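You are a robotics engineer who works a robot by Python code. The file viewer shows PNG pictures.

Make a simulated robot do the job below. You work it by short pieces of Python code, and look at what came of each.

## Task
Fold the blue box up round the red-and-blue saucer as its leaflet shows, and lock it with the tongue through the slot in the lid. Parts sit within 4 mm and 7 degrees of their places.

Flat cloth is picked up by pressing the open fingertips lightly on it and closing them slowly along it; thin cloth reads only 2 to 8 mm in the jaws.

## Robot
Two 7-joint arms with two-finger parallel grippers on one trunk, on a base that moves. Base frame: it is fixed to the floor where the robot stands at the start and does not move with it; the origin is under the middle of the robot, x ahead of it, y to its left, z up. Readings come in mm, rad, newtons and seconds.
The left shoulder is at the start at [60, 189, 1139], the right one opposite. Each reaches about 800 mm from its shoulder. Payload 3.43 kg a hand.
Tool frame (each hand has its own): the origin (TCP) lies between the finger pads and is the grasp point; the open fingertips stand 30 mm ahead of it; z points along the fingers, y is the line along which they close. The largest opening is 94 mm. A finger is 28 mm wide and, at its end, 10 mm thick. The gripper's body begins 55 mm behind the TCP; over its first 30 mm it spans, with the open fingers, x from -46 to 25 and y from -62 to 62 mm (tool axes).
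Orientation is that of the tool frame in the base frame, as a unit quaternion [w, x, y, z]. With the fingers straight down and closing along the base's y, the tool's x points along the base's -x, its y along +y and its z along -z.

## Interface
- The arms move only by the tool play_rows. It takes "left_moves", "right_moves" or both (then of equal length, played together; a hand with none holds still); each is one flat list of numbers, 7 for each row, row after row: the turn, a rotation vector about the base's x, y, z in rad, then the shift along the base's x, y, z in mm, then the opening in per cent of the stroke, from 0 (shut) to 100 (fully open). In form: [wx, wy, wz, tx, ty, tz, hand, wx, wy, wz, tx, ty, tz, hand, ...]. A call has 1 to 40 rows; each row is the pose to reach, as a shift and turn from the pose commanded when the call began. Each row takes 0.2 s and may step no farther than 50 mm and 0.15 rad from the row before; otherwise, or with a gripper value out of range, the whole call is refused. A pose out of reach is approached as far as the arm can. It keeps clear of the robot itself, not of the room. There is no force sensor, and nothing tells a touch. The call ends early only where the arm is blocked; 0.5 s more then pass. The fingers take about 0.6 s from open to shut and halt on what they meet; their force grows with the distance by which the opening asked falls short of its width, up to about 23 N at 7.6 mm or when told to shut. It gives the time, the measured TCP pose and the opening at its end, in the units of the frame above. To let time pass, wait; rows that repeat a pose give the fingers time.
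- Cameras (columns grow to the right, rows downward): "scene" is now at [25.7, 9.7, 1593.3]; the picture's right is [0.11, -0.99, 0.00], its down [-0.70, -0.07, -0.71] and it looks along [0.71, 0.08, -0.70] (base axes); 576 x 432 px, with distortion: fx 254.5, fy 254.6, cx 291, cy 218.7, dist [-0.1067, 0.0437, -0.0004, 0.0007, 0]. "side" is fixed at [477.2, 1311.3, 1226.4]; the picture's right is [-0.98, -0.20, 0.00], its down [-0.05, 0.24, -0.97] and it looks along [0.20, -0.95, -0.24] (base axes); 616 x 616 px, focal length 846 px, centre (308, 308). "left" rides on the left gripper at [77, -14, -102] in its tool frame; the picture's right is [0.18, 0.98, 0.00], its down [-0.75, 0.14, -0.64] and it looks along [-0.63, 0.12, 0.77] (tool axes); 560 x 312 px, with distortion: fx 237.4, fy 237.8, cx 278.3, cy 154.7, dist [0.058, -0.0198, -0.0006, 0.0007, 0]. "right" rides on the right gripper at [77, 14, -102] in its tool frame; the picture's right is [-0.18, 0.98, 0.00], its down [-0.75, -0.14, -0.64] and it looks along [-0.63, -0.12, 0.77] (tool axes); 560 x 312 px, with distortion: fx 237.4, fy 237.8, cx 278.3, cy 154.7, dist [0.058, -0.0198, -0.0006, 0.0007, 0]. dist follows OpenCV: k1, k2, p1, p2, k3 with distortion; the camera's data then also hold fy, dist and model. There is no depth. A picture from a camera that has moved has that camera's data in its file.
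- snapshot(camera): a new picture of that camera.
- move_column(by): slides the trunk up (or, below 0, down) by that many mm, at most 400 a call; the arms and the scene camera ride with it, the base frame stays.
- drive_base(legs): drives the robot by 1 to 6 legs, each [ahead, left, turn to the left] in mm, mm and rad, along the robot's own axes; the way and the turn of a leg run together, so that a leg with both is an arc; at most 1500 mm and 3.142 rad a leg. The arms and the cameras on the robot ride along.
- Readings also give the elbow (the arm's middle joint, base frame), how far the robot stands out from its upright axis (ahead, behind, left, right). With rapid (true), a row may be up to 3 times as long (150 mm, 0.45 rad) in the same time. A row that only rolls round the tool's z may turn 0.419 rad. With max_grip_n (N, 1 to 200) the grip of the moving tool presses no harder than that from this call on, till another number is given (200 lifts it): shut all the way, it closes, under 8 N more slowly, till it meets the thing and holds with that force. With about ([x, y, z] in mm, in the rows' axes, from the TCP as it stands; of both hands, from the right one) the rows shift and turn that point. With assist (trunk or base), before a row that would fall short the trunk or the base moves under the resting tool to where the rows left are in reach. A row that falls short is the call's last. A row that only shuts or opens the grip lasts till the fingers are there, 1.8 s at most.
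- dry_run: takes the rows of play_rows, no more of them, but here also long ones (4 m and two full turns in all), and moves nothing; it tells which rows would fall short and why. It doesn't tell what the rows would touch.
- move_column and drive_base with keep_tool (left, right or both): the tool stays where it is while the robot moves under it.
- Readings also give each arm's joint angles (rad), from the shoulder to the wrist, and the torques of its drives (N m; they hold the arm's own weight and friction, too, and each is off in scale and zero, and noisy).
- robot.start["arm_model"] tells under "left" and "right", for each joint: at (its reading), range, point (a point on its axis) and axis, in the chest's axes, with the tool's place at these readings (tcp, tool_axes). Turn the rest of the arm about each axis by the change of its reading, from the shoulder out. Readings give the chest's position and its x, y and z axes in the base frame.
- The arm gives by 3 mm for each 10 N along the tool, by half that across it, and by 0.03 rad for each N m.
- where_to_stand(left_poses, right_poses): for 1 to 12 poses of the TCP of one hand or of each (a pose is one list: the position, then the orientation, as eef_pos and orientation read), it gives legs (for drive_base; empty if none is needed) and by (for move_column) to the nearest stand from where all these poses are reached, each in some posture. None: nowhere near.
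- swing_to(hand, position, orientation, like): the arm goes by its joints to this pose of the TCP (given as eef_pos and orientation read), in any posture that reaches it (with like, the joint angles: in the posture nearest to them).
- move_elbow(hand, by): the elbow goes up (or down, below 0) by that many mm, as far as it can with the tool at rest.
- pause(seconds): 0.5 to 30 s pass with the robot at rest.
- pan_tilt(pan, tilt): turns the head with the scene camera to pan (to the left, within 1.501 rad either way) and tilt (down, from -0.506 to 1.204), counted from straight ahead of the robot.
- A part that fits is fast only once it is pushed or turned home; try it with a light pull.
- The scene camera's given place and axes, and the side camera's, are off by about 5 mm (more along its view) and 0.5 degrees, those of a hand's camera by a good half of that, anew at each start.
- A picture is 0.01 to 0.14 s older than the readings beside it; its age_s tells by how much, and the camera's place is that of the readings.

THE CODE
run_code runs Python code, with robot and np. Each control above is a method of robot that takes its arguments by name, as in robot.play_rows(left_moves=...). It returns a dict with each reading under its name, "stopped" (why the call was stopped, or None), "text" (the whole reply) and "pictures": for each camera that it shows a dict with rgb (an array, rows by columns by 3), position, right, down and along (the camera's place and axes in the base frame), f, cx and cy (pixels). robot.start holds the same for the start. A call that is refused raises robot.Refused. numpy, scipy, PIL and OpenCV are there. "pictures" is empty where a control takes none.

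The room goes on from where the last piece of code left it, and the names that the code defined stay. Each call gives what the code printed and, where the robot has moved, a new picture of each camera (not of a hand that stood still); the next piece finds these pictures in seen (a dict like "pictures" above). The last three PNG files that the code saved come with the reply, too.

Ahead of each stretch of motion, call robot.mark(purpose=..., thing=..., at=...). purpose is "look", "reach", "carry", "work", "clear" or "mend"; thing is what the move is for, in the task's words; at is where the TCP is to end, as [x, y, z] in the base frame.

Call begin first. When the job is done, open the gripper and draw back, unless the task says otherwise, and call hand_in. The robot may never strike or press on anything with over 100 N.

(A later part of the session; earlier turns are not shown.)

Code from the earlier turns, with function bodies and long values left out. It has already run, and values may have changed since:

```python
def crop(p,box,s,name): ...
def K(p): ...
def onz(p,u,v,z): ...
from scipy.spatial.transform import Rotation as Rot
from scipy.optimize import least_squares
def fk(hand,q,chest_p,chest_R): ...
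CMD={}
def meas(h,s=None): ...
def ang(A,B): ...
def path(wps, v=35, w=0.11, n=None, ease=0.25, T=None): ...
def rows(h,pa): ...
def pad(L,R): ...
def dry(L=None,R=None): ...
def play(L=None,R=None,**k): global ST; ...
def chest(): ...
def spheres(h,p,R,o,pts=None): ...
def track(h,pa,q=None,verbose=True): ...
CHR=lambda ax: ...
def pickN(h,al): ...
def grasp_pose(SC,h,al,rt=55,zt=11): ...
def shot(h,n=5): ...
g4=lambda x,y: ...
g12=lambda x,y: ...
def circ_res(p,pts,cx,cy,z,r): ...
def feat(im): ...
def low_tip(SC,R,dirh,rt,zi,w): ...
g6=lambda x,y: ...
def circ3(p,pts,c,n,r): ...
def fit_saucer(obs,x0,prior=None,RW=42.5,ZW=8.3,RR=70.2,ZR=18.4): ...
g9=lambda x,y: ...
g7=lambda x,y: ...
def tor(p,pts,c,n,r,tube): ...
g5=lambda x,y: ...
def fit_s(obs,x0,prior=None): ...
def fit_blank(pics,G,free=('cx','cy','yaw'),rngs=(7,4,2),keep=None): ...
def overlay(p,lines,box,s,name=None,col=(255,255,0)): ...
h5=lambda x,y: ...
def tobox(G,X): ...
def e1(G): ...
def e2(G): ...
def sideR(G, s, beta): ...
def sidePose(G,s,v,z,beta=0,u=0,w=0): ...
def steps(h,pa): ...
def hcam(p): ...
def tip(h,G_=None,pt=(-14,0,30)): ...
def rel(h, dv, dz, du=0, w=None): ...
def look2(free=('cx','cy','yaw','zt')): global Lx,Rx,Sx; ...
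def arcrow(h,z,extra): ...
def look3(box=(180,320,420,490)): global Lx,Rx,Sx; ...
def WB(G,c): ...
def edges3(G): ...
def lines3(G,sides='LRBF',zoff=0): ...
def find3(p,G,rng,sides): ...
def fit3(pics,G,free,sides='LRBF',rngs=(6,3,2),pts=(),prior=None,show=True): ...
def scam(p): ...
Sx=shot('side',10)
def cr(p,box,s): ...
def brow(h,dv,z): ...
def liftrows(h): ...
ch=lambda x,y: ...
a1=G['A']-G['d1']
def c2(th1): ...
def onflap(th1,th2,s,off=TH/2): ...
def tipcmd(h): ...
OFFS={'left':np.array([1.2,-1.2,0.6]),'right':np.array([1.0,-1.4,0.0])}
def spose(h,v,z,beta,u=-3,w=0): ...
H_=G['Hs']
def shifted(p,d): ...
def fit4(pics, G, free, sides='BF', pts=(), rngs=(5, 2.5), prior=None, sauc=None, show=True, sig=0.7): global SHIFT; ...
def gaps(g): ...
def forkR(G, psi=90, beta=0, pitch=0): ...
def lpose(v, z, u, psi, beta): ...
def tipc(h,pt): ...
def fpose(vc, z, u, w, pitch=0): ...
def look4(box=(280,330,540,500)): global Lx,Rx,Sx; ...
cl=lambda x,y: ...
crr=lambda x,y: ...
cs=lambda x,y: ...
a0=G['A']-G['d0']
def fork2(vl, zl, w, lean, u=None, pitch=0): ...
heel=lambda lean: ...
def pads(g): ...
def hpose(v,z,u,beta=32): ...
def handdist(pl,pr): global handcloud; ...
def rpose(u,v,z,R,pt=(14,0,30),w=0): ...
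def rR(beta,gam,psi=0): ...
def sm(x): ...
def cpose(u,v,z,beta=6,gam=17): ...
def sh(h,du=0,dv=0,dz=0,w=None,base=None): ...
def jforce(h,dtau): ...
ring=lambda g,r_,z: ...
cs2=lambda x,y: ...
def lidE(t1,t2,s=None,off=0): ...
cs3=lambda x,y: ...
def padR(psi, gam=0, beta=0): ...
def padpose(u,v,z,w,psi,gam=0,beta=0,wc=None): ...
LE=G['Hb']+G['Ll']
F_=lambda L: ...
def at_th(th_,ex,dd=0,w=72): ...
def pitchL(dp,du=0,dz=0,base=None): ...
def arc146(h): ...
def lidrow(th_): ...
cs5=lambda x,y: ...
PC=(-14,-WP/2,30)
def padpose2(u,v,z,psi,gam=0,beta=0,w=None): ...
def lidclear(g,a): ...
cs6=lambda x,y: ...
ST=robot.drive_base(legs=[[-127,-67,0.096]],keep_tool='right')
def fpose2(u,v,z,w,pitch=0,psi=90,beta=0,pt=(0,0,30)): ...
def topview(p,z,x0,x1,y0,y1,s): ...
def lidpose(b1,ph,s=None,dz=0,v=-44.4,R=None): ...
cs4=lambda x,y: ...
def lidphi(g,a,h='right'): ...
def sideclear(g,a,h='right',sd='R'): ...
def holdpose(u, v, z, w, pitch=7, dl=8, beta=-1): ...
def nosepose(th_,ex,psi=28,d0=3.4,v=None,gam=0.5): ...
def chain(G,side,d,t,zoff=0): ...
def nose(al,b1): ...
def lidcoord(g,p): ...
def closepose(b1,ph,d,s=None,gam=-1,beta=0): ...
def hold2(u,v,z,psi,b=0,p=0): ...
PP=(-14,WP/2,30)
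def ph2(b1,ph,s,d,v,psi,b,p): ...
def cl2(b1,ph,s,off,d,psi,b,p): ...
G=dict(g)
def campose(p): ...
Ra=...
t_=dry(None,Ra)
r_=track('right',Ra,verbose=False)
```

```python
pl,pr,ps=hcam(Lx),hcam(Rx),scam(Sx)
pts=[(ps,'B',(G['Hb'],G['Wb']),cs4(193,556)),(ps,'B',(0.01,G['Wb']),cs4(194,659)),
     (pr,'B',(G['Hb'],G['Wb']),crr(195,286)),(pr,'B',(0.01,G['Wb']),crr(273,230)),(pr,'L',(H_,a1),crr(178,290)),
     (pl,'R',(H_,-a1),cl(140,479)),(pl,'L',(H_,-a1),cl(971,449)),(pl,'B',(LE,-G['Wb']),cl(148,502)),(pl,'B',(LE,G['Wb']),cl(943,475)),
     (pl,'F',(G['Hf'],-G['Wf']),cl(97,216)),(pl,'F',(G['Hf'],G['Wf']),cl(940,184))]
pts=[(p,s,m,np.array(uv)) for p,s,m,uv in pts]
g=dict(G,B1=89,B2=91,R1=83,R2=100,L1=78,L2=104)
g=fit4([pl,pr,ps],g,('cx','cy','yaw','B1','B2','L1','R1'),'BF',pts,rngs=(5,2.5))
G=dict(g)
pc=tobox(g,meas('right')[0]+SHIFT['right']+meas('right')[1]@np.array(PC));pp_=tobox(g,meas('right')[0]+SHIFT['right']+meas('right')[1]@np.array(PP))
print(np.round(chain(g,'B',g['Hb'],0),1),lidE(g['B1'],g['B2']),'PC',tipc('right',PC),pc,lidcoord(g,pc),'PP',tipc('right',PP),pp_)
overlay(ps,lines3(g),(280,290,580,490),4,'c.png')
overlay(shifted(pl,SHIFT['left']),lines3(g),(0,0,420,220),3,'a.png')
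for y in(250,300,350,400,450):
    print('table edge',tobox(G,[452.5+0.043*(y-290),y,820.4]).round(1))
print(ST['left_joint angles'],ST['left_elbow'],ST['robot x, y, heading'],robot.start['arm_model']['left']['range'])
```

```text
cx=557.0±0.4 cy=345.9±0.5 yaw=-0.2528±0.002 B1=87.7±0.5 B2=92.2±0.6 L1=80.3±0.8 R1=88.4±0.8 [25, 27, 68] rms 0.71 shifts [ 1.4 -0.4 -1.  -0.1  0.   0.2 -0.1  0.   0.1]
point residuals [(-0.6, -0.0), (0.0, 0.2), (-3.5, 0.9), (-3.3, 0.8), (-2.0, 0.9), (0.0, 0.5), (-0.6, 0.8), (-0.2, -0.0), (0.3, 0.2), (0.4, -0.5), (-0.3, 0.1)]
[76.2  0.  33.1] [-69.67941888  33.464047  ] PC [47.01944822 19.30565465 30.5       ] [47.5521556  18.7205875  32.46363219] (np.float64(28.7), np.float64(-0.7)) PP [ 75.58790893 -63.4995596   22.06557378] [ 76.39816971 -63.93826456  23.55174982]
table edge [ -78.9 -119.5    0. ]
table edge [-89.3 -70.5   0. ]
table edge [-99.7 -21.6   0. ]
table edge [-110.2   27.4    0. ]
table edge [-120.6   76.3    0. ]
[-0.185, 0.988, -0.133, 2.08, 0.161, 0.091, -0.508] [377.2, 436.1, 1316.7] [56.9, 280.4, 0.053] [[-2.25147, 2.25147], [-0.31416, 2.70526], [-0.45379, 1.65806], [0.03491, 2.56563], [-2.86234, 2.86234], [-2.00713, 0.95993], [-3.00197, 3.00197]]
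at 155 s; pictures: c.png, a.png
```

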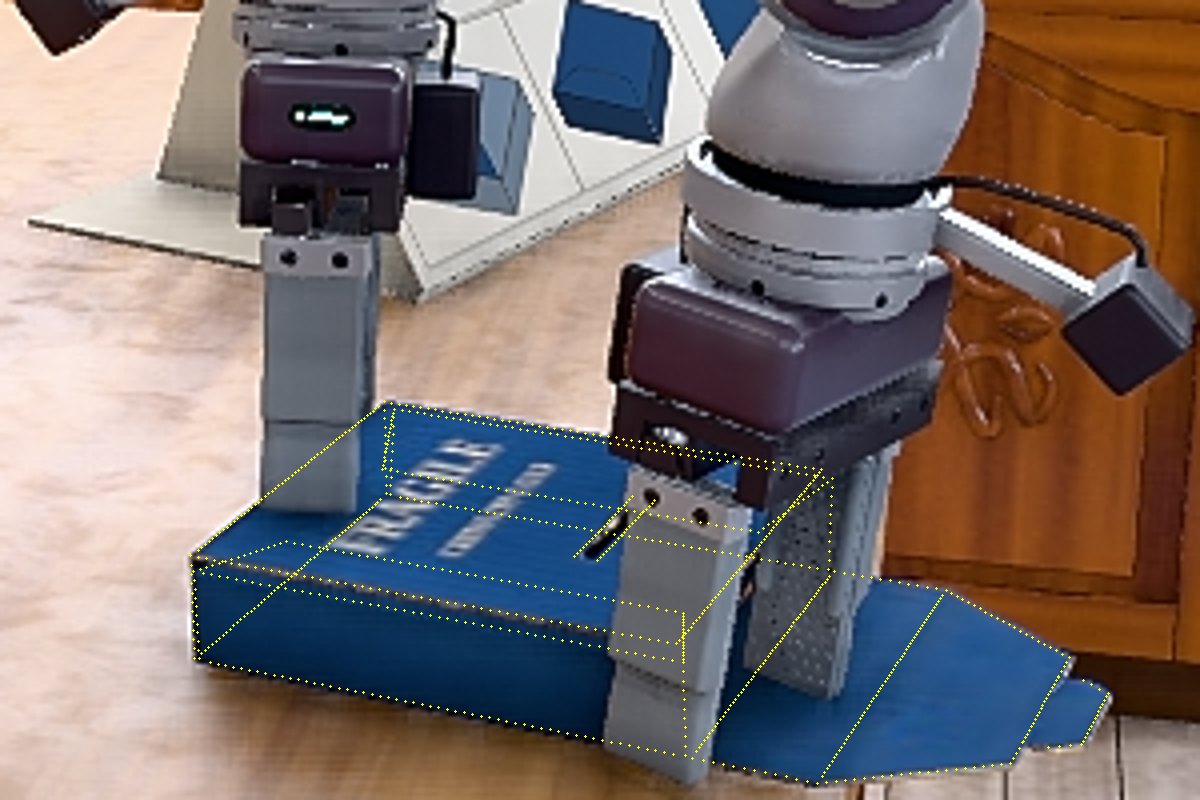

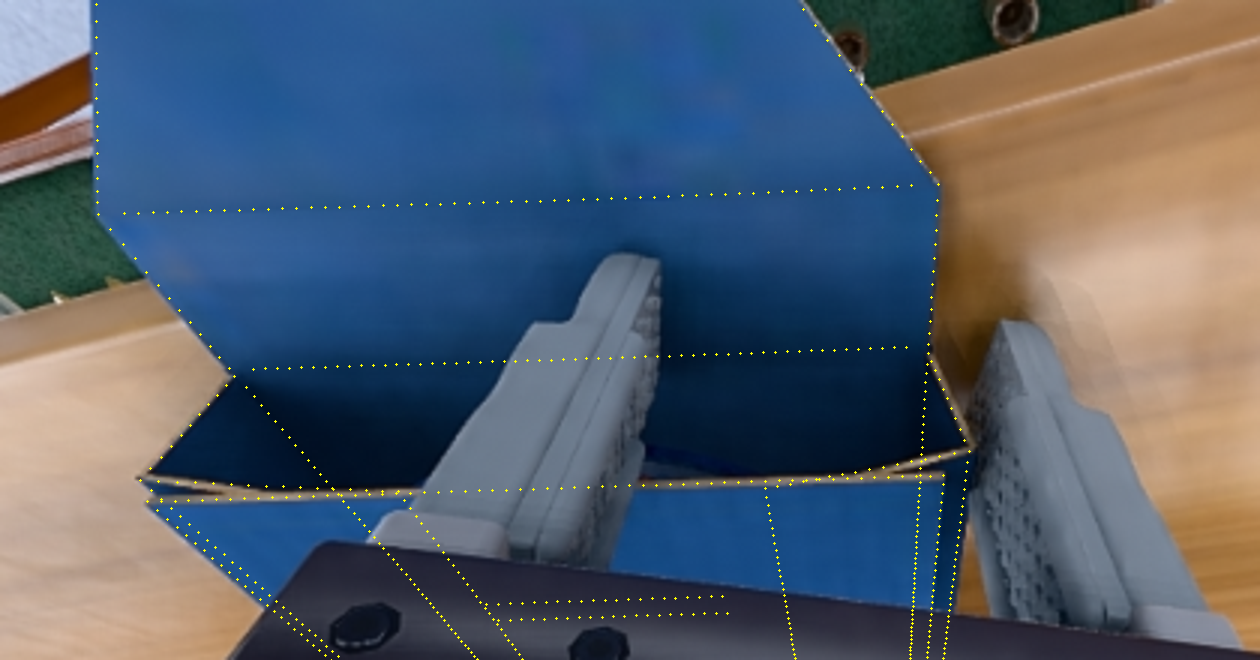

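```python
cp,ax=chest()
def tpose(u,z,tau,w,v=0,psi=0,beta=0): return fpose2(u,v,z,w,tau,psi,beta,pt=(0,-w/2,30))
def ikq3(h,a,q3,q0):
    def f(x):
        q=np.r_[x[:2],q3,x[2:]];p,R,_=fk(h,q,cp,CHR(ax))[:3];return np.r_[p-a[0],200*Rot.from_matrix(R@a[1].T).as_rotvec()]
    s=least_squares(f,np.r_[q0[:2],q0[3:]]);q=np.r_[s.x[:2],q3,s.x[2:]];return q,np.abs(s.fun).max(),fk(h,q,cp,CHR(ax))[2]
for nm,a in(('now',CMD['left']),('T0',tpose(-172,-3,8.5,36)),('vert',tpose(-165,5,0,36)),('top',tpose(-76,76,0,30)),('end',tpose(-38,37,12,30))):
    q=np.array(ST['left_joint angles'],float)
    if nm!='now': q[6]=-1.7;q[4]=0
    for q3 in(-0.13,0.3,0.7,1.0,1.3):
        q,e,P_=ikq3('left',a,q3,q);print(nm,q.round(2),round(e,1),'elbow',np.array(P_)[3].round(0))
```

```text
now [-0.18  1.   -0.13  2.08  0.14  0.06 -0.49] 0.0 elbow [ 383.  435. 1312.]
now [-0.18  0.78  0.3   1.84  0.09  0.1  -0.43] 0.0 elbow [ 373.  436. 1308.]
now [-0.18  0.56  0.7   1.57  0.05  0.18 -0.39] 0.0 elbow [ 352.  439. 1300.]
now [-0.18  0.41  1.    1.34  0.03  0.27 -0.38] 0.0 elbow [ 330.  441. 1288.]
now [-0.18  0.26  1.3   1.08  0.02  0.39 -0.37] 0.0 elbow [ 305.  445. 1272.]
T0 [-0.34  0.95 -0.13  2.41  0.02 -0.25 -1.55] 0.0 elbow [ 366.  395. 1325.]
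T0 [-0.34  0.72  0.3   2.18  0.02 -0.2  -1.56] 0.0 elbow [ 355.  398. 1324.]
T0 [-0.34  0.47  0.7   1.93  0.04 -0.11 -1.58] 0.0 elbow [ 330.  405. 1321.]
T0 [-0.34  0.28  1.    1.72  0.42 -0.01 -1.95] 0.0 elbow [ 305.  413. 1315.]
T0 [-0.34  0.08  1.3   1.5   3.11 -0.11 -4.64] 0.0 elbow [ 276.  422. 1305.]
vert [-0.33  0.94 -0.13  2.26  0.01  0.07 -1.55] 0.0 elbow [ 365.  397. 1328.]
vert [-0.33  0.71  0.3   2.02  0.01  0.11 -1.55] 0.0 elbow [ 354.  400. 1325.]
vert [-0.33  0.48  0.7   1.76  0.    0.19 -1.55] 0.0 elbow [ 332.  406. 1319.]
vert [-0.33  0.31  1.    1.55  0.    0.29 -1.54] 0.0 elbow [ 309.  413. 1310.]
vert [-0.33  0.13  1.3   1.31  0.    0.4  -1.54] 0.0 elbow [ 283.  420. 1296.]
top [-0.33  0.84 -0.13  1.94  0.    0.49 -1.55] 0.0 elbow [ 347.  403. 1354.]
top [-0.33  0.62  0.3   1.69  0.    0.53 -1.55] 0.0 elbow [ 339.  406. 1348.]
top [-0.33  0.42  0.7   1.41  0.    0.61 -1.55] 0.0 elbow [ 322.  410. 1333.]
top [-0.33  0.28  1.    1.17  0.    0.7  -1.55] 0.0 elbow [ 305.  415. 1316.]
top [-0.33  0.15  1.3   0.88  0.    0.81 -1.55] 0.0 elbow [ 286.  421. 1292.]
end [-0.33  0.93 -0.13  1.97 -0.03  0.16 -1.52] 0.0 elbow [ 363.  399. 1330.]
end [-0.33  0.71  0.3   1.73 -0.02  0.19 -1.53] 0.0 elbow [ 355.  401. 1325.]
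end [-0.33  0.51  0.7   1.45 -0.01  0.28 -1.53] 0.0 elbow [ 336.  406. 1313.]
end [-0.33  0.36  1.    1.21 -0.01  0.37 -1.54] 0.0 elbow [ 318.  411. 1298.]
end [-0.33  0.23  1.3   0.92 -0.01  0.48 -1.54] 0.0 elbow [ 296.  418. 1277.]
at 155 s; pictures: none, as the robot has not moved
```

```python
pc0=tipc('right',PC)
Ra=[hold2(pc0[0]-du,pc0[1],pc0[2]-dz,109,5.5,p) for du,dz,p in((0.4,0.8,-0.3),(0.9,2.0,0),(1.2,3.0,0.3),(1.3,3.5,0.3))]
La=[CMD['left']]*3+[sh('left',du=a_,dv=b_,dz=c_) for a_,b_,c_ in((0,0,3),(-1,0.5,8),(-6,1,12),(-15,0,15),(-22,-2,17),(-25,-3,18))]
t_=dry(La,Ra);print(t_)
if 'every row is in reach' in t_:
    robot.mark(purpose='clear',thing='front wall of the blue box',at=La[-1][0].round().tolist())
    play(La,Ra)
    robot.mark(purpose='reach',thing='tongue of the blue box',at=tpose(-174,3,8.5,36,2)[0].round().tolist())
    ST=robot.move_elbow(hand='left',by=-52);print(ST['text'])
    print(meas('left')[0]-CMD['left'][0],meas('right')[0]-CMD['right'][0])
    look4();crop(Sx,(280,290,580,490),4,'c.png')
```

```text
every row is in reach
left t 157.5 pos [465.4 422.3 866.3] err [-0.3  0.  -0.7] rot err deg [ 0.29  0.   -0.05] w 65.6 q [-0.188, 0.899, -0.087, 2.19, 0.171, 0.016, -0.511] tau [-0.02, -12.66, -5.67, -1.61, 0.03, -0.16, -0.07]
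right t 157.5 pos [625.7 307.3 879.2] err [ 1.8 -0.5  6.2] rot err deg [ 0.95 -0.26  0.16] w 87.6 q [-0.314, 1.103, 0.209, 0.951, 0.14, 0.85, -2.951] tau [-1.9, -12.24, -5.11, -1.69, 0.17, 0.15, 0.06]
time: 159.2
left_eef_pos: [465.3, 422.5, 866.1]
left_orientation: [0.061, 0.237, 0.97, 0.004]
left_gripper_width: 65.6
left_joint angles: [-0.185, 0.866, -0.084, 2.197, 0.159, 0.037, -0.503]
left_joint torques: [0.09, -12.2, -5.91, -1.84, 0.01, -0.1, -0.09]
left_elbow: [364.3, 438.1, 1332.5]
right_eef_pos: [625.3, 307.5, 879.1]
right_orientation: [-0.056, 0.998, 0.041, -0.001]
right_gripper_width: 87.7
right_joint angles: [-0.314, 1.08, 0.208, 0.963, 0.14, 0.862, -2.95]
right_joint torques: [-1.39, -12.46, -5.19, -1.75, 0.07, 0.13, 0.05]
right_elbow: [408.1, 202.8, 1229.9]
trunk travel left (down, up): [-723.0, 267.0]
robot x, y, heading: [56.9, 280.5, 0.053]
stands out: [674.0, 264.0, 265.0, 272.0]
chest position: [58.6, 281.3, 1140.8]
chest axes: [[0.9987, 0.0505, -0.0012], [-0.0505, 0.9987, 0.0003], [0.0012, -0.0002, 1.0]]
head pan, tilt: [0.106, 0.773]
[-0.37705962  0.22654574 -0.85344895] [ 1.37027751 -0.2945629   6.12870252]
at 159 s; pictures: scene, left, side, a.png, b.png, c.png
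```

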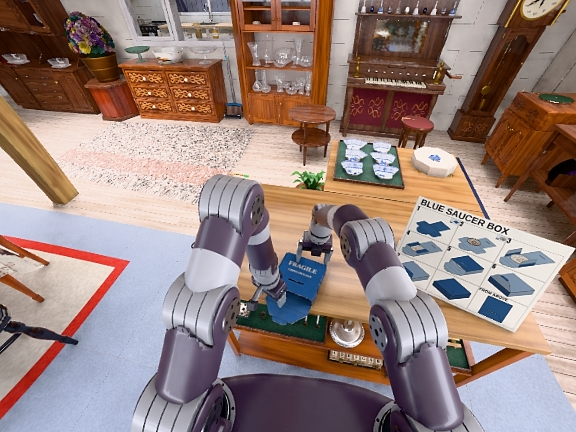

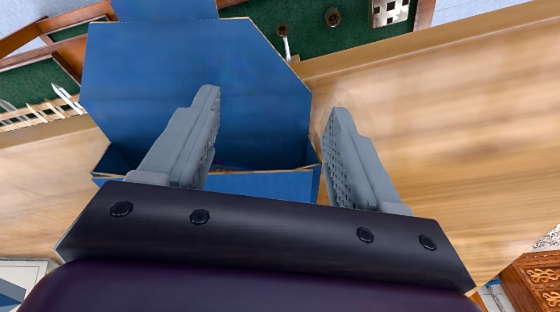

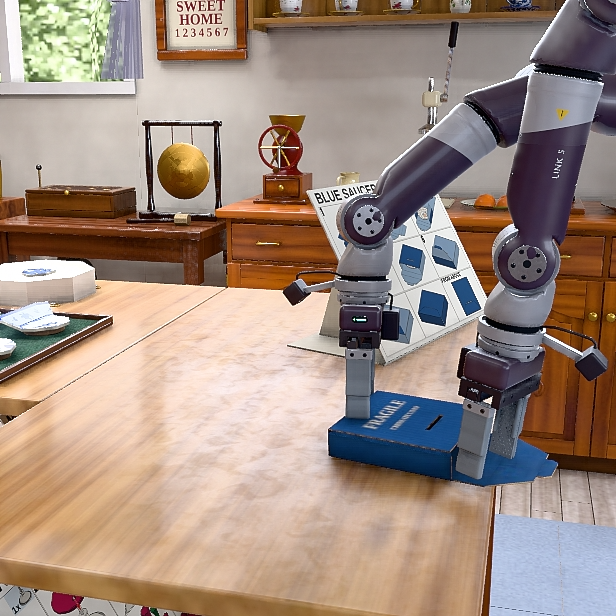

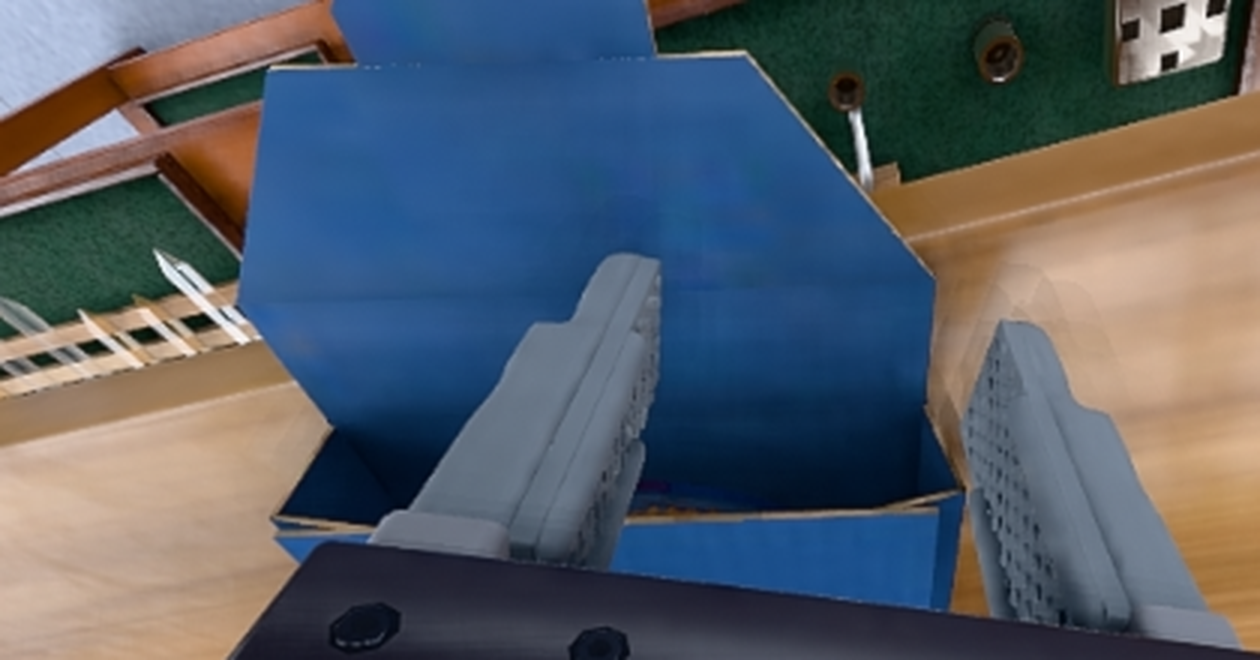

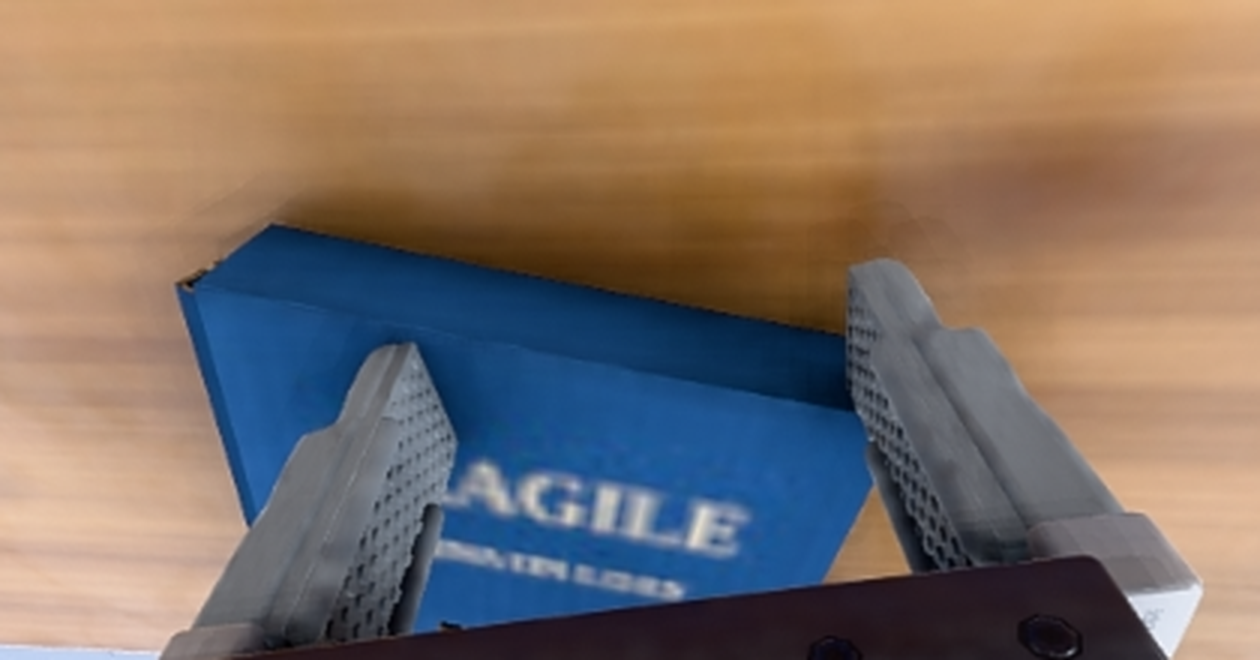

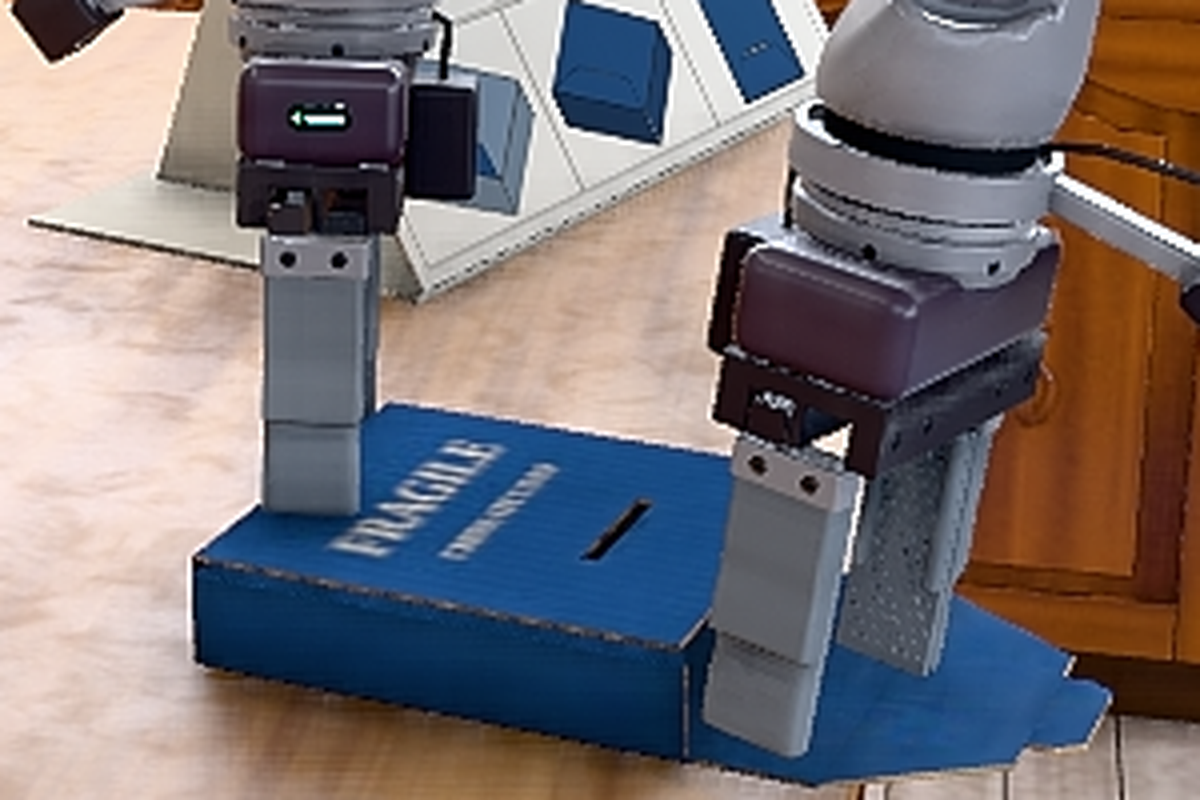

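```python
pl,pr,ps=hcam(Lx),hcam(Rx),scam(Sx)
pts=[(ps,'B',(G['Hb'],G['Wb']),cs4(194,556)),(ps,'B',(0.01,G['Wb']),cs4(194,659)),(ps,'B',(LE,G['Wb']),cs4(680,647)),(ps,'L',(0.01,-a0),cs4(687,757)),
     (pl,'R',(H_,-a1),cl(272,520)),(pl,'L',(H_,-a1),cl(962,492)),(pl,'B',(LE,-G['Wb']),cl(274,535)),(pl,'B',(LE,G['Wb']),cl(939,511)),
     (pl,'F',(G['Hf'],-G['Wf']),cl(238,302)),(pl,'F',(G['Hf'],G['Wf']),cl(935,275)),(pl,'F',(G['Hf']+G['Lf']-.01,-G['Wn']),cl(268,68)),(pl,'F',(G['Hf']+G['Lf']-.01,G['Wn']),cl(748,53))]
pts=[(p,s,m,np.array(uv)) for p,s,m,uv in pts]
g=fit4([pl,ps],G,('cx','cy','yaw','B1','B2','L1','R1'),'BF',pts,rngs=(5,2.5))
G=dict(g)
overlay(shifted(pl,SHIFT['left']),lines3(g),(60,0,360,200),4,'a.png')
OFFS['left']=np.array([0,0,-0.3])
print(tipc('left',(0,0,30)),tip('left',G,(0,0,30)),tobox(G,meas('left')[0]+SHIFT['left']+meas('left')[1]@np.array([0,0,30.])))
ya=CMD['left'][1][:,1];psn=np.degrees(np.arctan2(ya@e2(G),ya@e1(G)));print('psi',psn)
c0=tipc('left',(0,0,30))
wp=[CMD['left'],fpose2(c0[0]-14,c0[1]-8,c0[2]+1,58,7.5,psn-17,0),fpose2(-140,18,20,44,8,30,0),tpose(-174,12,8.5,36,2,3),tpose(-174,3.5,8.5,36,2)]
La=path(wp,T=[2.3,4,3.7,1.6],n=14,ease=0.18);print(steps('left',La));print(dry(La,None))
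r_=track('left',La,verbose=False)
for a,q in zip(La,r_): print(q[0].round(2),tobox(G,a[0]+a[1]@np.array([0,0,30])).round(1),lidclear(G,a))
```

```text
cx=556.6±0.4 cy=346.5±0.6 yaw=-0.2540±0.002 B1=88.1±0.7 B2=91.9±0.7 L1=79.6±0.9 R1=90.0±0.9 [29, 66] rms 0.5 shifts [ 0.7 -0.7 -0.  -0.1  0.1 -0. ]
point residuals [(-0.4, 0.1), (0.3, 0.4), (-0.3, -0.2), (-0.0, 0.2), (-0.0, -0.1), (0.1, 0.3), (0.1, 0.2), (0.2, 0.1), (-0.4, -0.3), (-0.0, 0.5), (1.4, 0.8), (-1.4, 0.6)]
[-103.34268256   50.67973672   16.78159949] [-103.8035864    50.88684061   15.92403942] [-102.99115877   50.40080759   15.92212247]
psi 77.27512075379396
(np.float64(8.616338481422659), np.float64(0.14337960505137098))
every row is in reach
[-0.19  0.81  0.02  2.15  0.28  0.04 -0.67] [-105.9   49.5   17. ] 15.0
[-0.19  0.72  0.18  2.08  0.34  0.04 -0.82] [-110.1   47.3   17.4] 15.0
[-0.2   0.62  0.34  2.01  0.37  0.04 -0.96] [-115.6   43.9   17.9] 17.0
[-0.21  0.55  0.46  1.97  0.37  0.04 -1.07] [-121.3   39.5   18.5] 20.0
[-0.22  0.49  0.54  1.94  0.34  0.04 -1.15] [-126.9   33.5   19.2] 25.0
[-0.24  0.45  0.6   1.93  0.31  0.03 -1.22] [-132.4   26.9   19.8] 29.0
[-0.26  0.41  0.65  1.92  0.27  0.02 -1.29] [-137.5   20.7   20.2] 34.0
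[-0.28  0.37  0.7   1.91  0.22  0.02 -1.35] [-142.4   15.7   20.2] 40.0
[-0.3   0.34  0.75  1.9   0.17  0.01 -1.42] [-147.9   10.8   19.4] 47.0
[-0.31  0.32  0.77  1.91  0.1  -0.01 -1.48] [-152.8    6.5   17.9] 54.0
[-0.32  0.33  0.76  1.93  0.08 -0.03 -1.55] [-155.9    3.5   15.9] 59.0
[-0.33  0.35  0.76  1.93  0.07 -0.04 -1.59] [-156.2    2.5   13.1] 60.0
[-0.33  0.36  0.76  1.92  0.06 -0.05 -1.6 ] [-156.2    2.1    9.2] 59.0
[-0.33  0.37  0.77  1.91  0.06 -0.05 -1.6 ] [-156.2    2.     6.5] 59.0
at 159 s; pictures: scene, side, a.png
```

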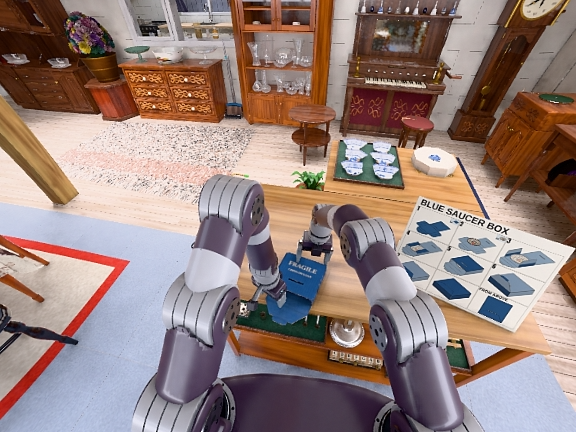

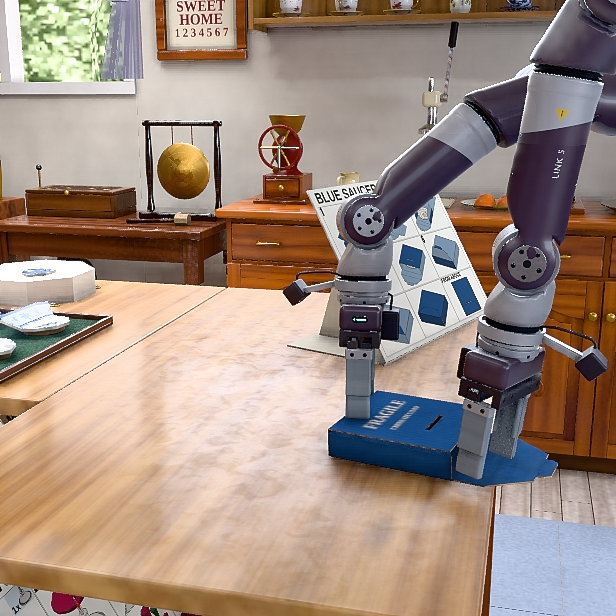

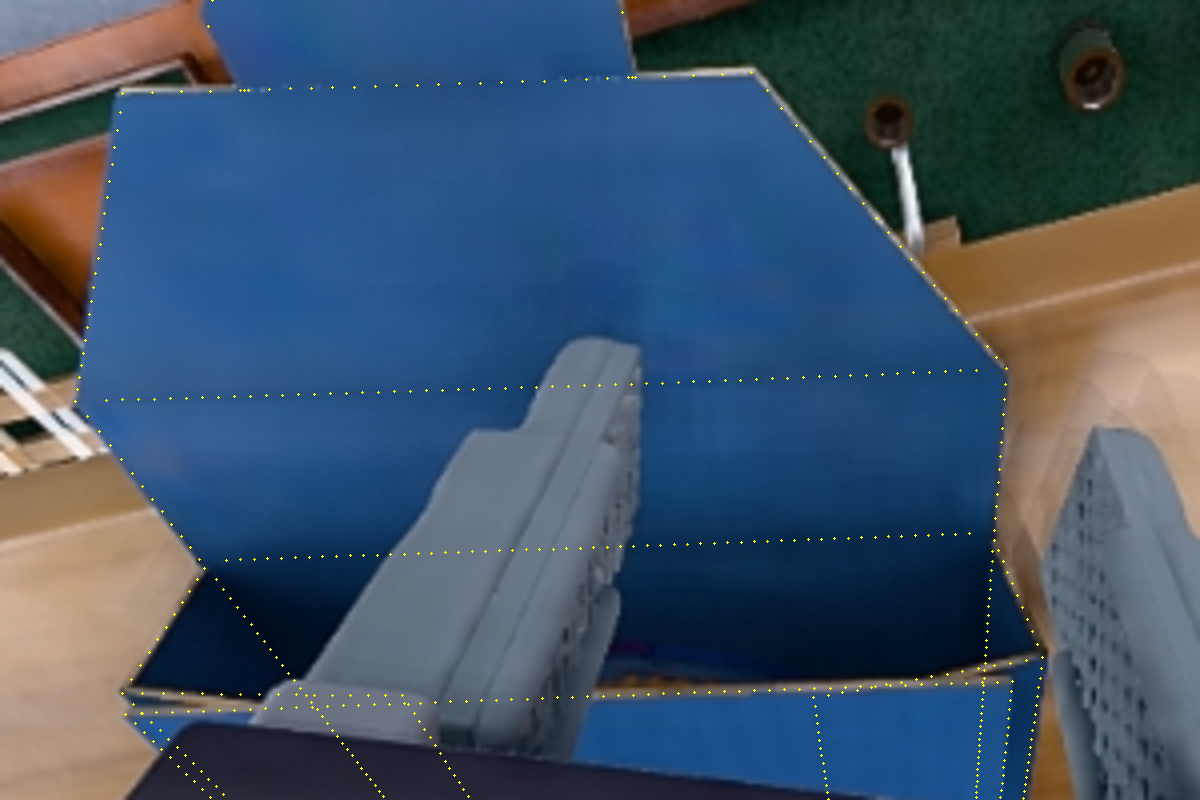

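```python
play(La,None)
NP=lambda w:(0,-w/2,30);FP=lambda w:(0,w/2,30)
w_=meas('left')[2];print(tip('left',G,NP(w_)),tip('left',G,FP(w_)),ST['chest position'])
look4();crop(Sx,(380,380,580,510),6,'c.png');crop(Lx,(130,20,430,220),4,'a.png')
```

```text
left t 162.4 pos [401.7 388.9 856.8] err [0.1 0.1 0.3] rot err deg [-0.13  0.09 -0.04] w 36.0 q [-0.328, 0.75, 0.127, 2.311, 0.009, -0.197, -1.557] tau [0.4, -10.69, -5.16, -0.66, -0.04, -0.15, 0.0]
[-173.97024659    2.01956586    4.08303204] [-138.36013964    2.00764603    9.36698325] [58.5, 281.3, 1140.8]
at 162 s; pictures: scene, left, side, b.png, c.png, a.png
```

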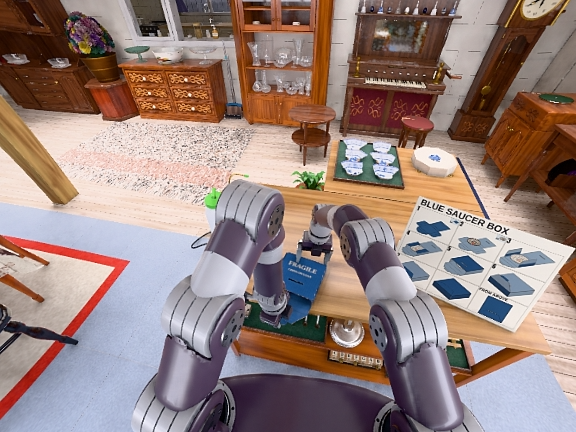

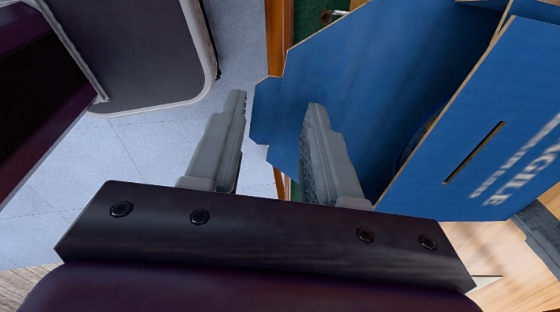

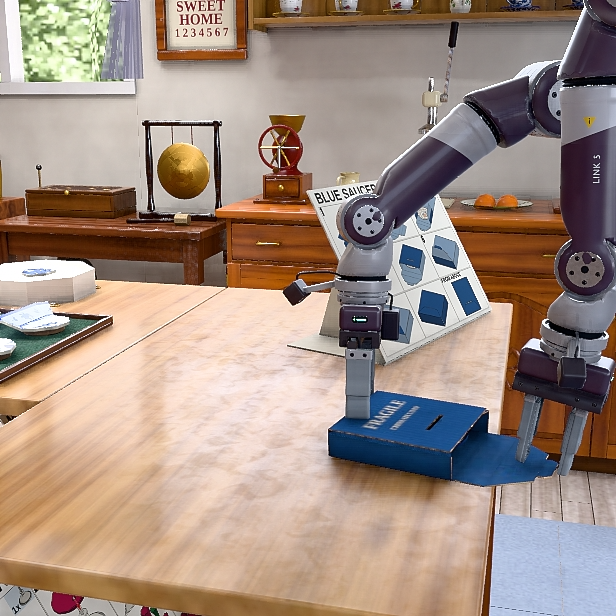

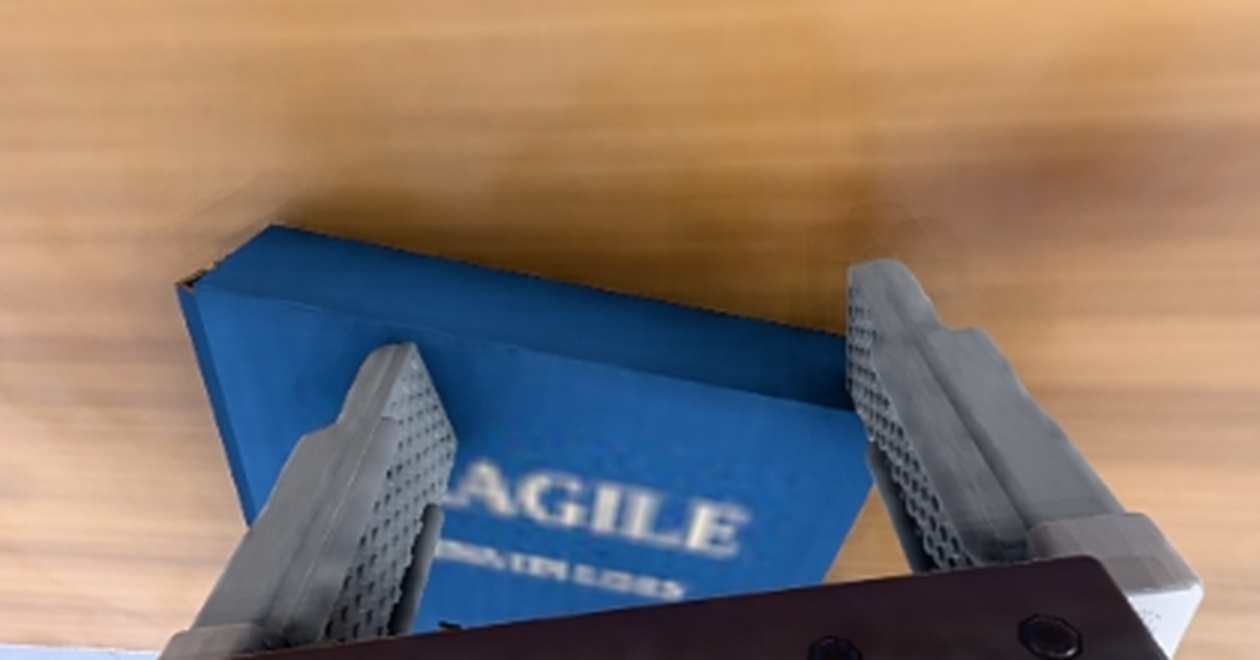

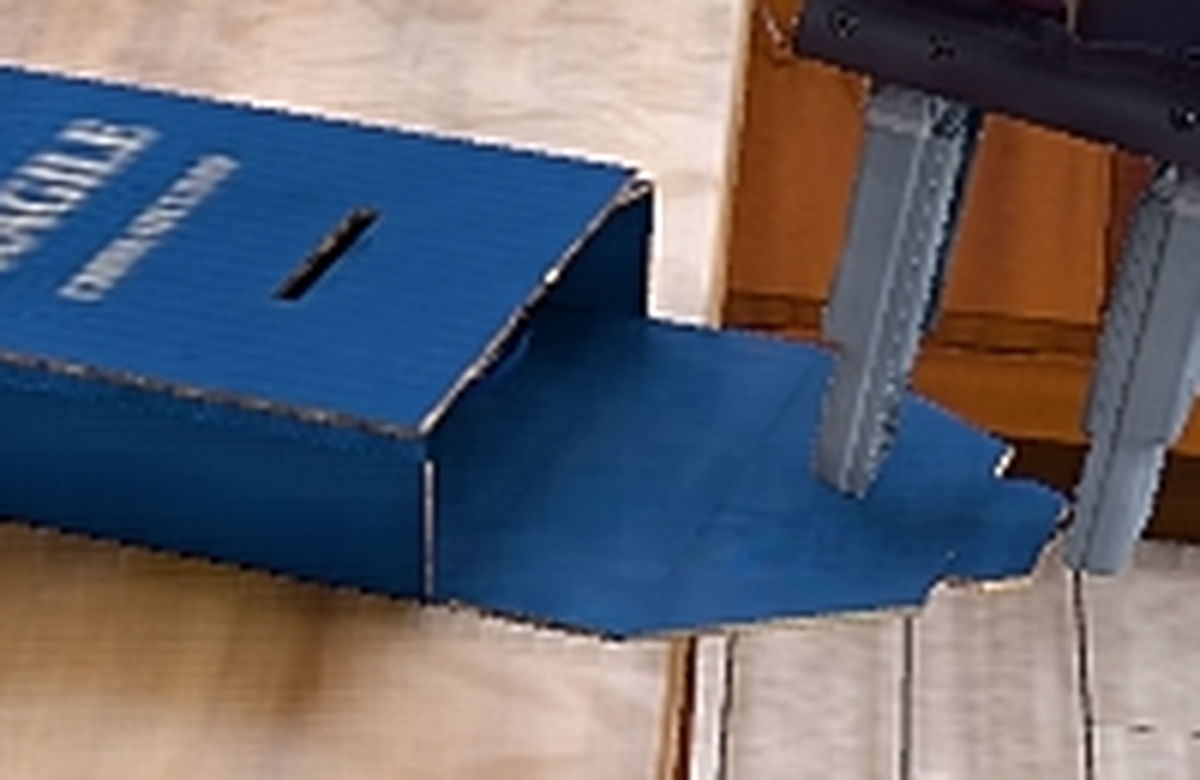

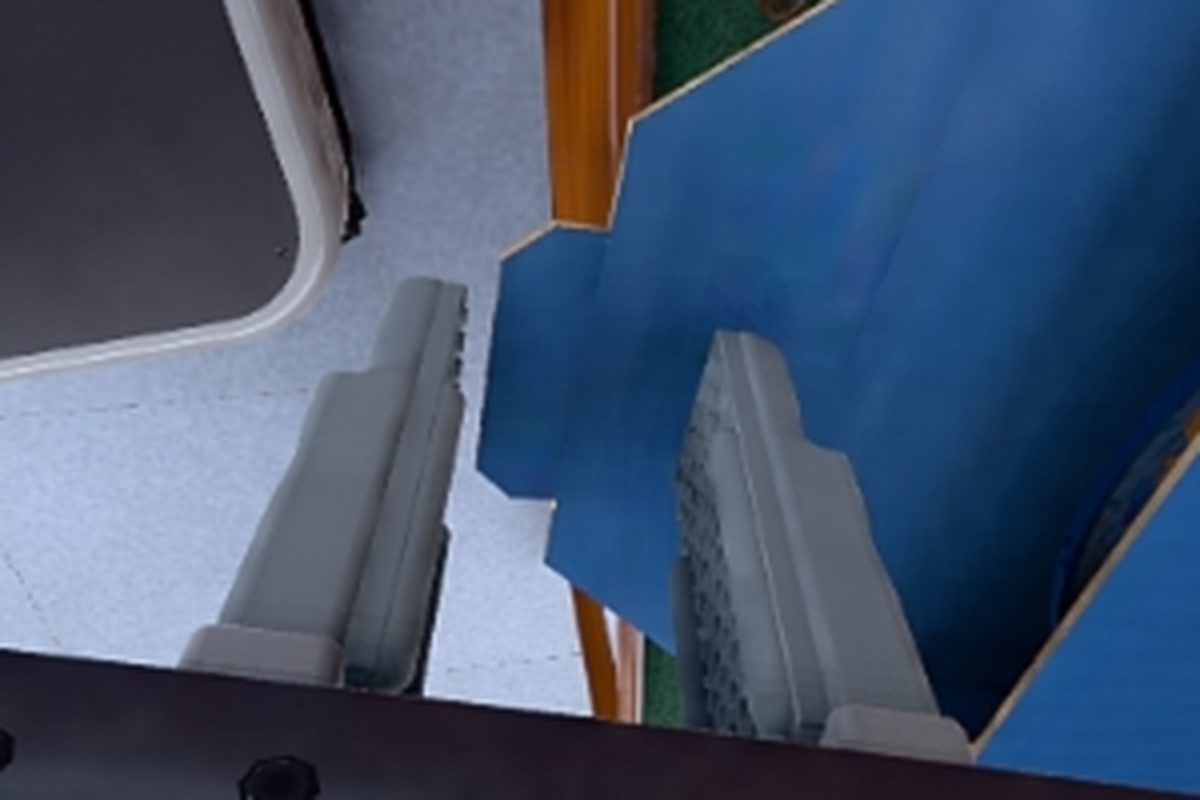

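```python
pl,ps=hcam(Lx),scam(Sx)
ca=lambda x,y:(130+x/4-.5,20+y/4-.5);cs7=lambda x,y:(380+x/6-.5,380+y/6-.5)
FF=G['Hf']+G['Lf'];FT=FF+G['Lt']
pts=[(pl,'F',(FF-.01,40),ca(630,122)),(pl,'F',(FF-.01,-40),ca(546,562)),(pl,'F',(FT,19),ca(500,259)),(pl,'F',(FT,-19),ca(477,468)),(pl,'F',(FF+7,25),ca(554,222)),(pl,'F',(FF+7,-25),ca(509,496)),
     (ps,'B',(LE,G['Wb']),cs7(422,435)),(ps,'B',(LE,-G['Wb']),cs7(640,172)),(ps,'F',(FF-.01,40),cs7(921,610)),(ps,'F',(FT,19),cs7(1030,577)),(ps,'F',(G['Hf'],G['Wf']),cs7(620,638))]
pts=[(p,s,m,np.array(uv)) for p,s,m,uv in pts]
g=fit4([pl,ps],G,('cx','cy','yaw','B1','B2','F2'),'BF',pts,rngs=(4,2.5))
pls=shifted(pl,SHIFT['left'])
def ltip(g,pt): return tobox(g,meas('left')[0]+SHIFT['left']+meas('left')[1]@np.array(pt,float))
print('near',ltip(g,NP(36)).round(1),'far',ltip(g,FP(36)).round(1),'tip',np.round(chain(g,'F',FT,0),1),'cmd',tipc('left',NP(36)).round(1))
overlay(pls,lines3(g),(400,0,560,220),4,'a.png');crop(Lx,(420,100,530,200),9,'b.png')
```

```text
cx=555.9±0.4 cy=347.1±0.7 yaw=-0.2535±0.003 B1=84.4±1.2 B2=95.7±1.3 F2=0.8±0.5 [46, 70] rms 0.63 shifts [-0.1 -0.3 -0.3  0.   0.   0.1]
point residuals [(0.5, 0.0), (-0.5, 0.1), (0.6, -0.0), (-0.3, 0.3), (2.2, 0.8), (2.1, 0.6), (-1.8, -0.7), (-1.7, -0.4), (0.3, -0.5), (0.0, -0.0), (2.1, 0.1)]
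near [-173.2    1.5    3.8] far [-137.6    1.4    9.1] tip [-169.     0.     1.7] cmd [-174.     2.     3.8]
at 162 s; pictures: a.png, b.png
```

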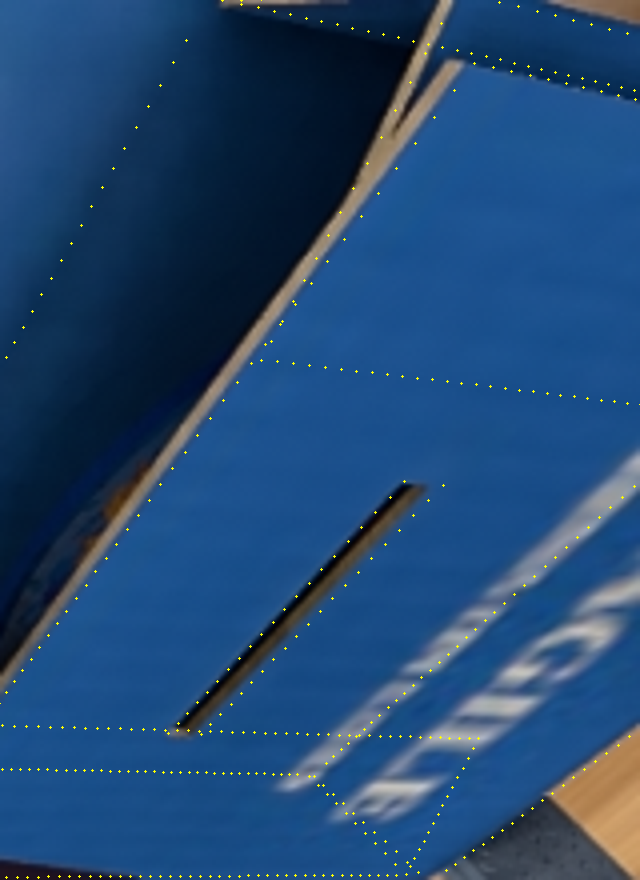

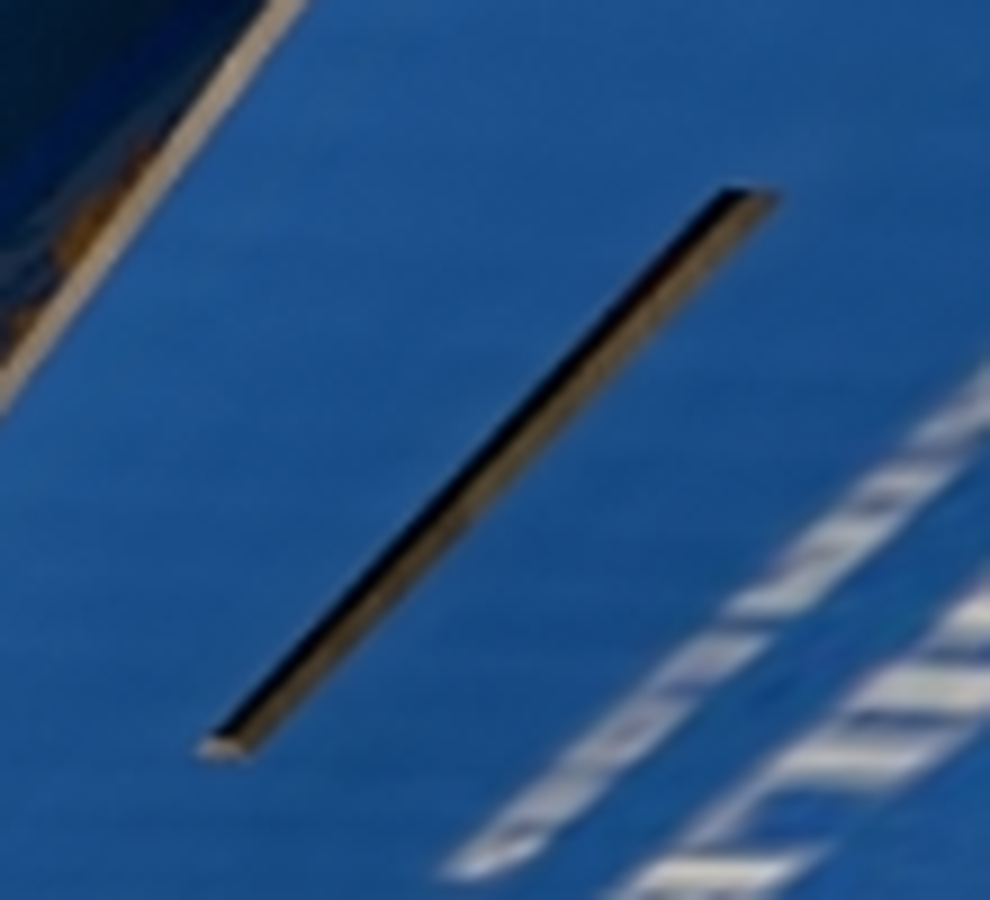

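```python
g['B1'],g['B2'],g['F2']=88.1,91.9,0.4
def bp(p,uv,z,g=None): g=g or G;return tobox(g,onz(p,uv[0],uv[1],g['zt']+z))[:2].round(1)
for nm,xy in dict(rootL=(608,228),midL=(554,222),tipL=(500,259),tipR=(477,468),midR=(509,496),rootR=(554,500),cornL=(630,122),cornR=(546,562)).items(): print(nm,bp(pls,ca(*xy),2.0,g))
cb9=lambda x,y:(420+x/9-.5,100+y/9-.5)
for nm,xy in dict(frontL=(722,187),backL=(787,193),frontR=(194,752),backR=(250,760),edge1=(307,0),edge2=(0,412)).items(): print(nm,bp(pls,cb9(*xy),34.1,g))
print('lid corner',bp(pls,(400+464/4-.5,62/4-.5),34.1,g))
crop(Lx,(235,60,305,170),9,'a.png')
```

```text
rootL [-154.5   25.6]
midL [-162.4   25.4]
tipL [-169.4   19.1]
tipR [-168.9  -18.6]
midR [-162.7  -24.2]
rootR [-154.6  -24.6]
cornL [-154.4   40.1]
cornR [-153.7  -39.5]
frontL [-31.6  27.4]
backL [-26.4  27.3]
frontR [-31.6 -25.8]
backR [-25.8 -26.5]
edge1 [-70.5  36.7]
edge2 [-70.6   6.4]
lid corner [-70.7  74.9]
at 162 s; pictures: a.png
```

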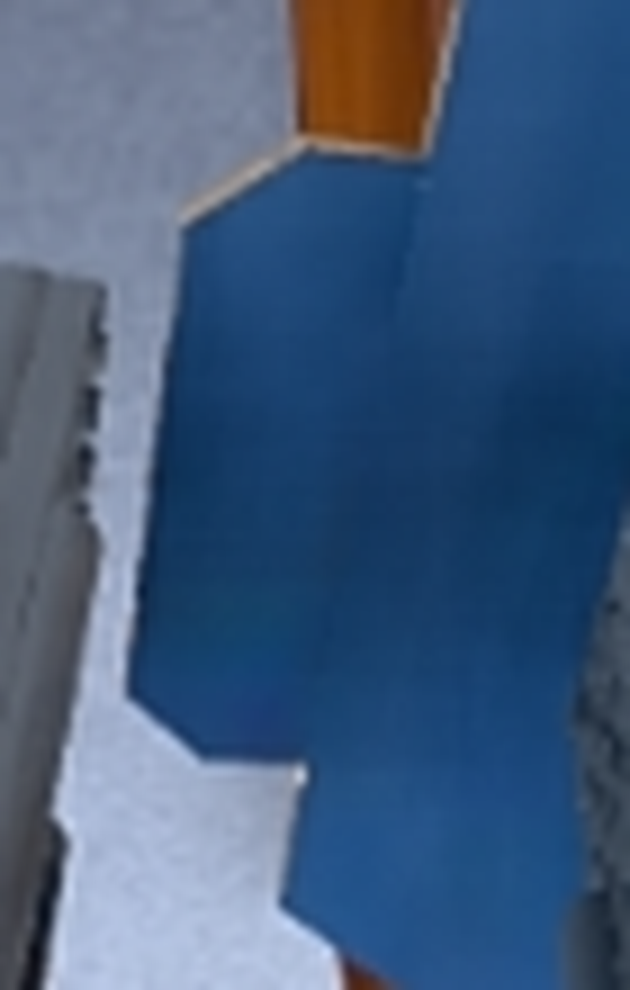

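```python
g['B1'],g['B2']=89.3,90.7;tn=ltip(g,NP(36));G=dict(g);OFFS['left']=tn-tipc('left',NP(36));print(OFFS['left'])
VT=1.5
La=[tpose(u,z,t_,36,VT) for u,z,t_ in((-172,0,8.5),(-169.8,-2.8,8.5),(-167.2,-3.2,8.5),(-165.3,-3.0,8),(-165.1,-1.1,5),(-165.2,1.1,1.5),(-165.0,3.3,-2),(-164.5,5.4,-5.5),(-163.7,7.6,-9),(-163.0,8.9,-10.7))]
t_=dry(La,None);print(t_,steps('left',La),[tobox(G,a[0]+a[1]@np.array(FP(36)))[2].round(1) for a in La])
if 'every row is in reach' in t_:
    robot.mark(purpose='work',thing='tongue of the blue box',at=La[-1][0].round().tolist())
    play(La,None)
    w_=meas('left')[2];print(tip('left',G,NP(w_)),tip('left',G,FP(w_)))
    look4();crop(Sx,(380,380,580,510),6,'c.png');crop(Lx,(130,20,430,220),4,'a.png');crop(Sx,(280,290,580,490),4,'b.png')
```

```text
[-0.0028515  -0.27145155  0.02311859]
every row is in reach (np.float64(3.9967393979635806), np.float64(0.061086523819801536)) [np.float64(5.3), np.float64(2.5), np.float64(2.1), np.float64(2.0), np.float64(2.0), np.float64(2.0), np.float64(2.0), np.float64(1.9), np.float64(1.9), np.float64(2.2)]
left t 164.8 pos [419.1 384.9 855.5] err [-1.9  1.1  0.1] rot err deg [ 0.14  0.25 -0.02] w 34.4 q [-0.325, 0.885, 0.005, 2.026, 0.003, 0.414, -1.555] tau [0.25, -12.17, -7.44, -4.49, 0.13, -0.91, -0.08]
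[-164.47956938    2.34706015    8.92334184] [-130.70875672    2.3447044     2.37412762]
at 165 s; pictures: scene, left, side, c.png, a.png, b.png
```

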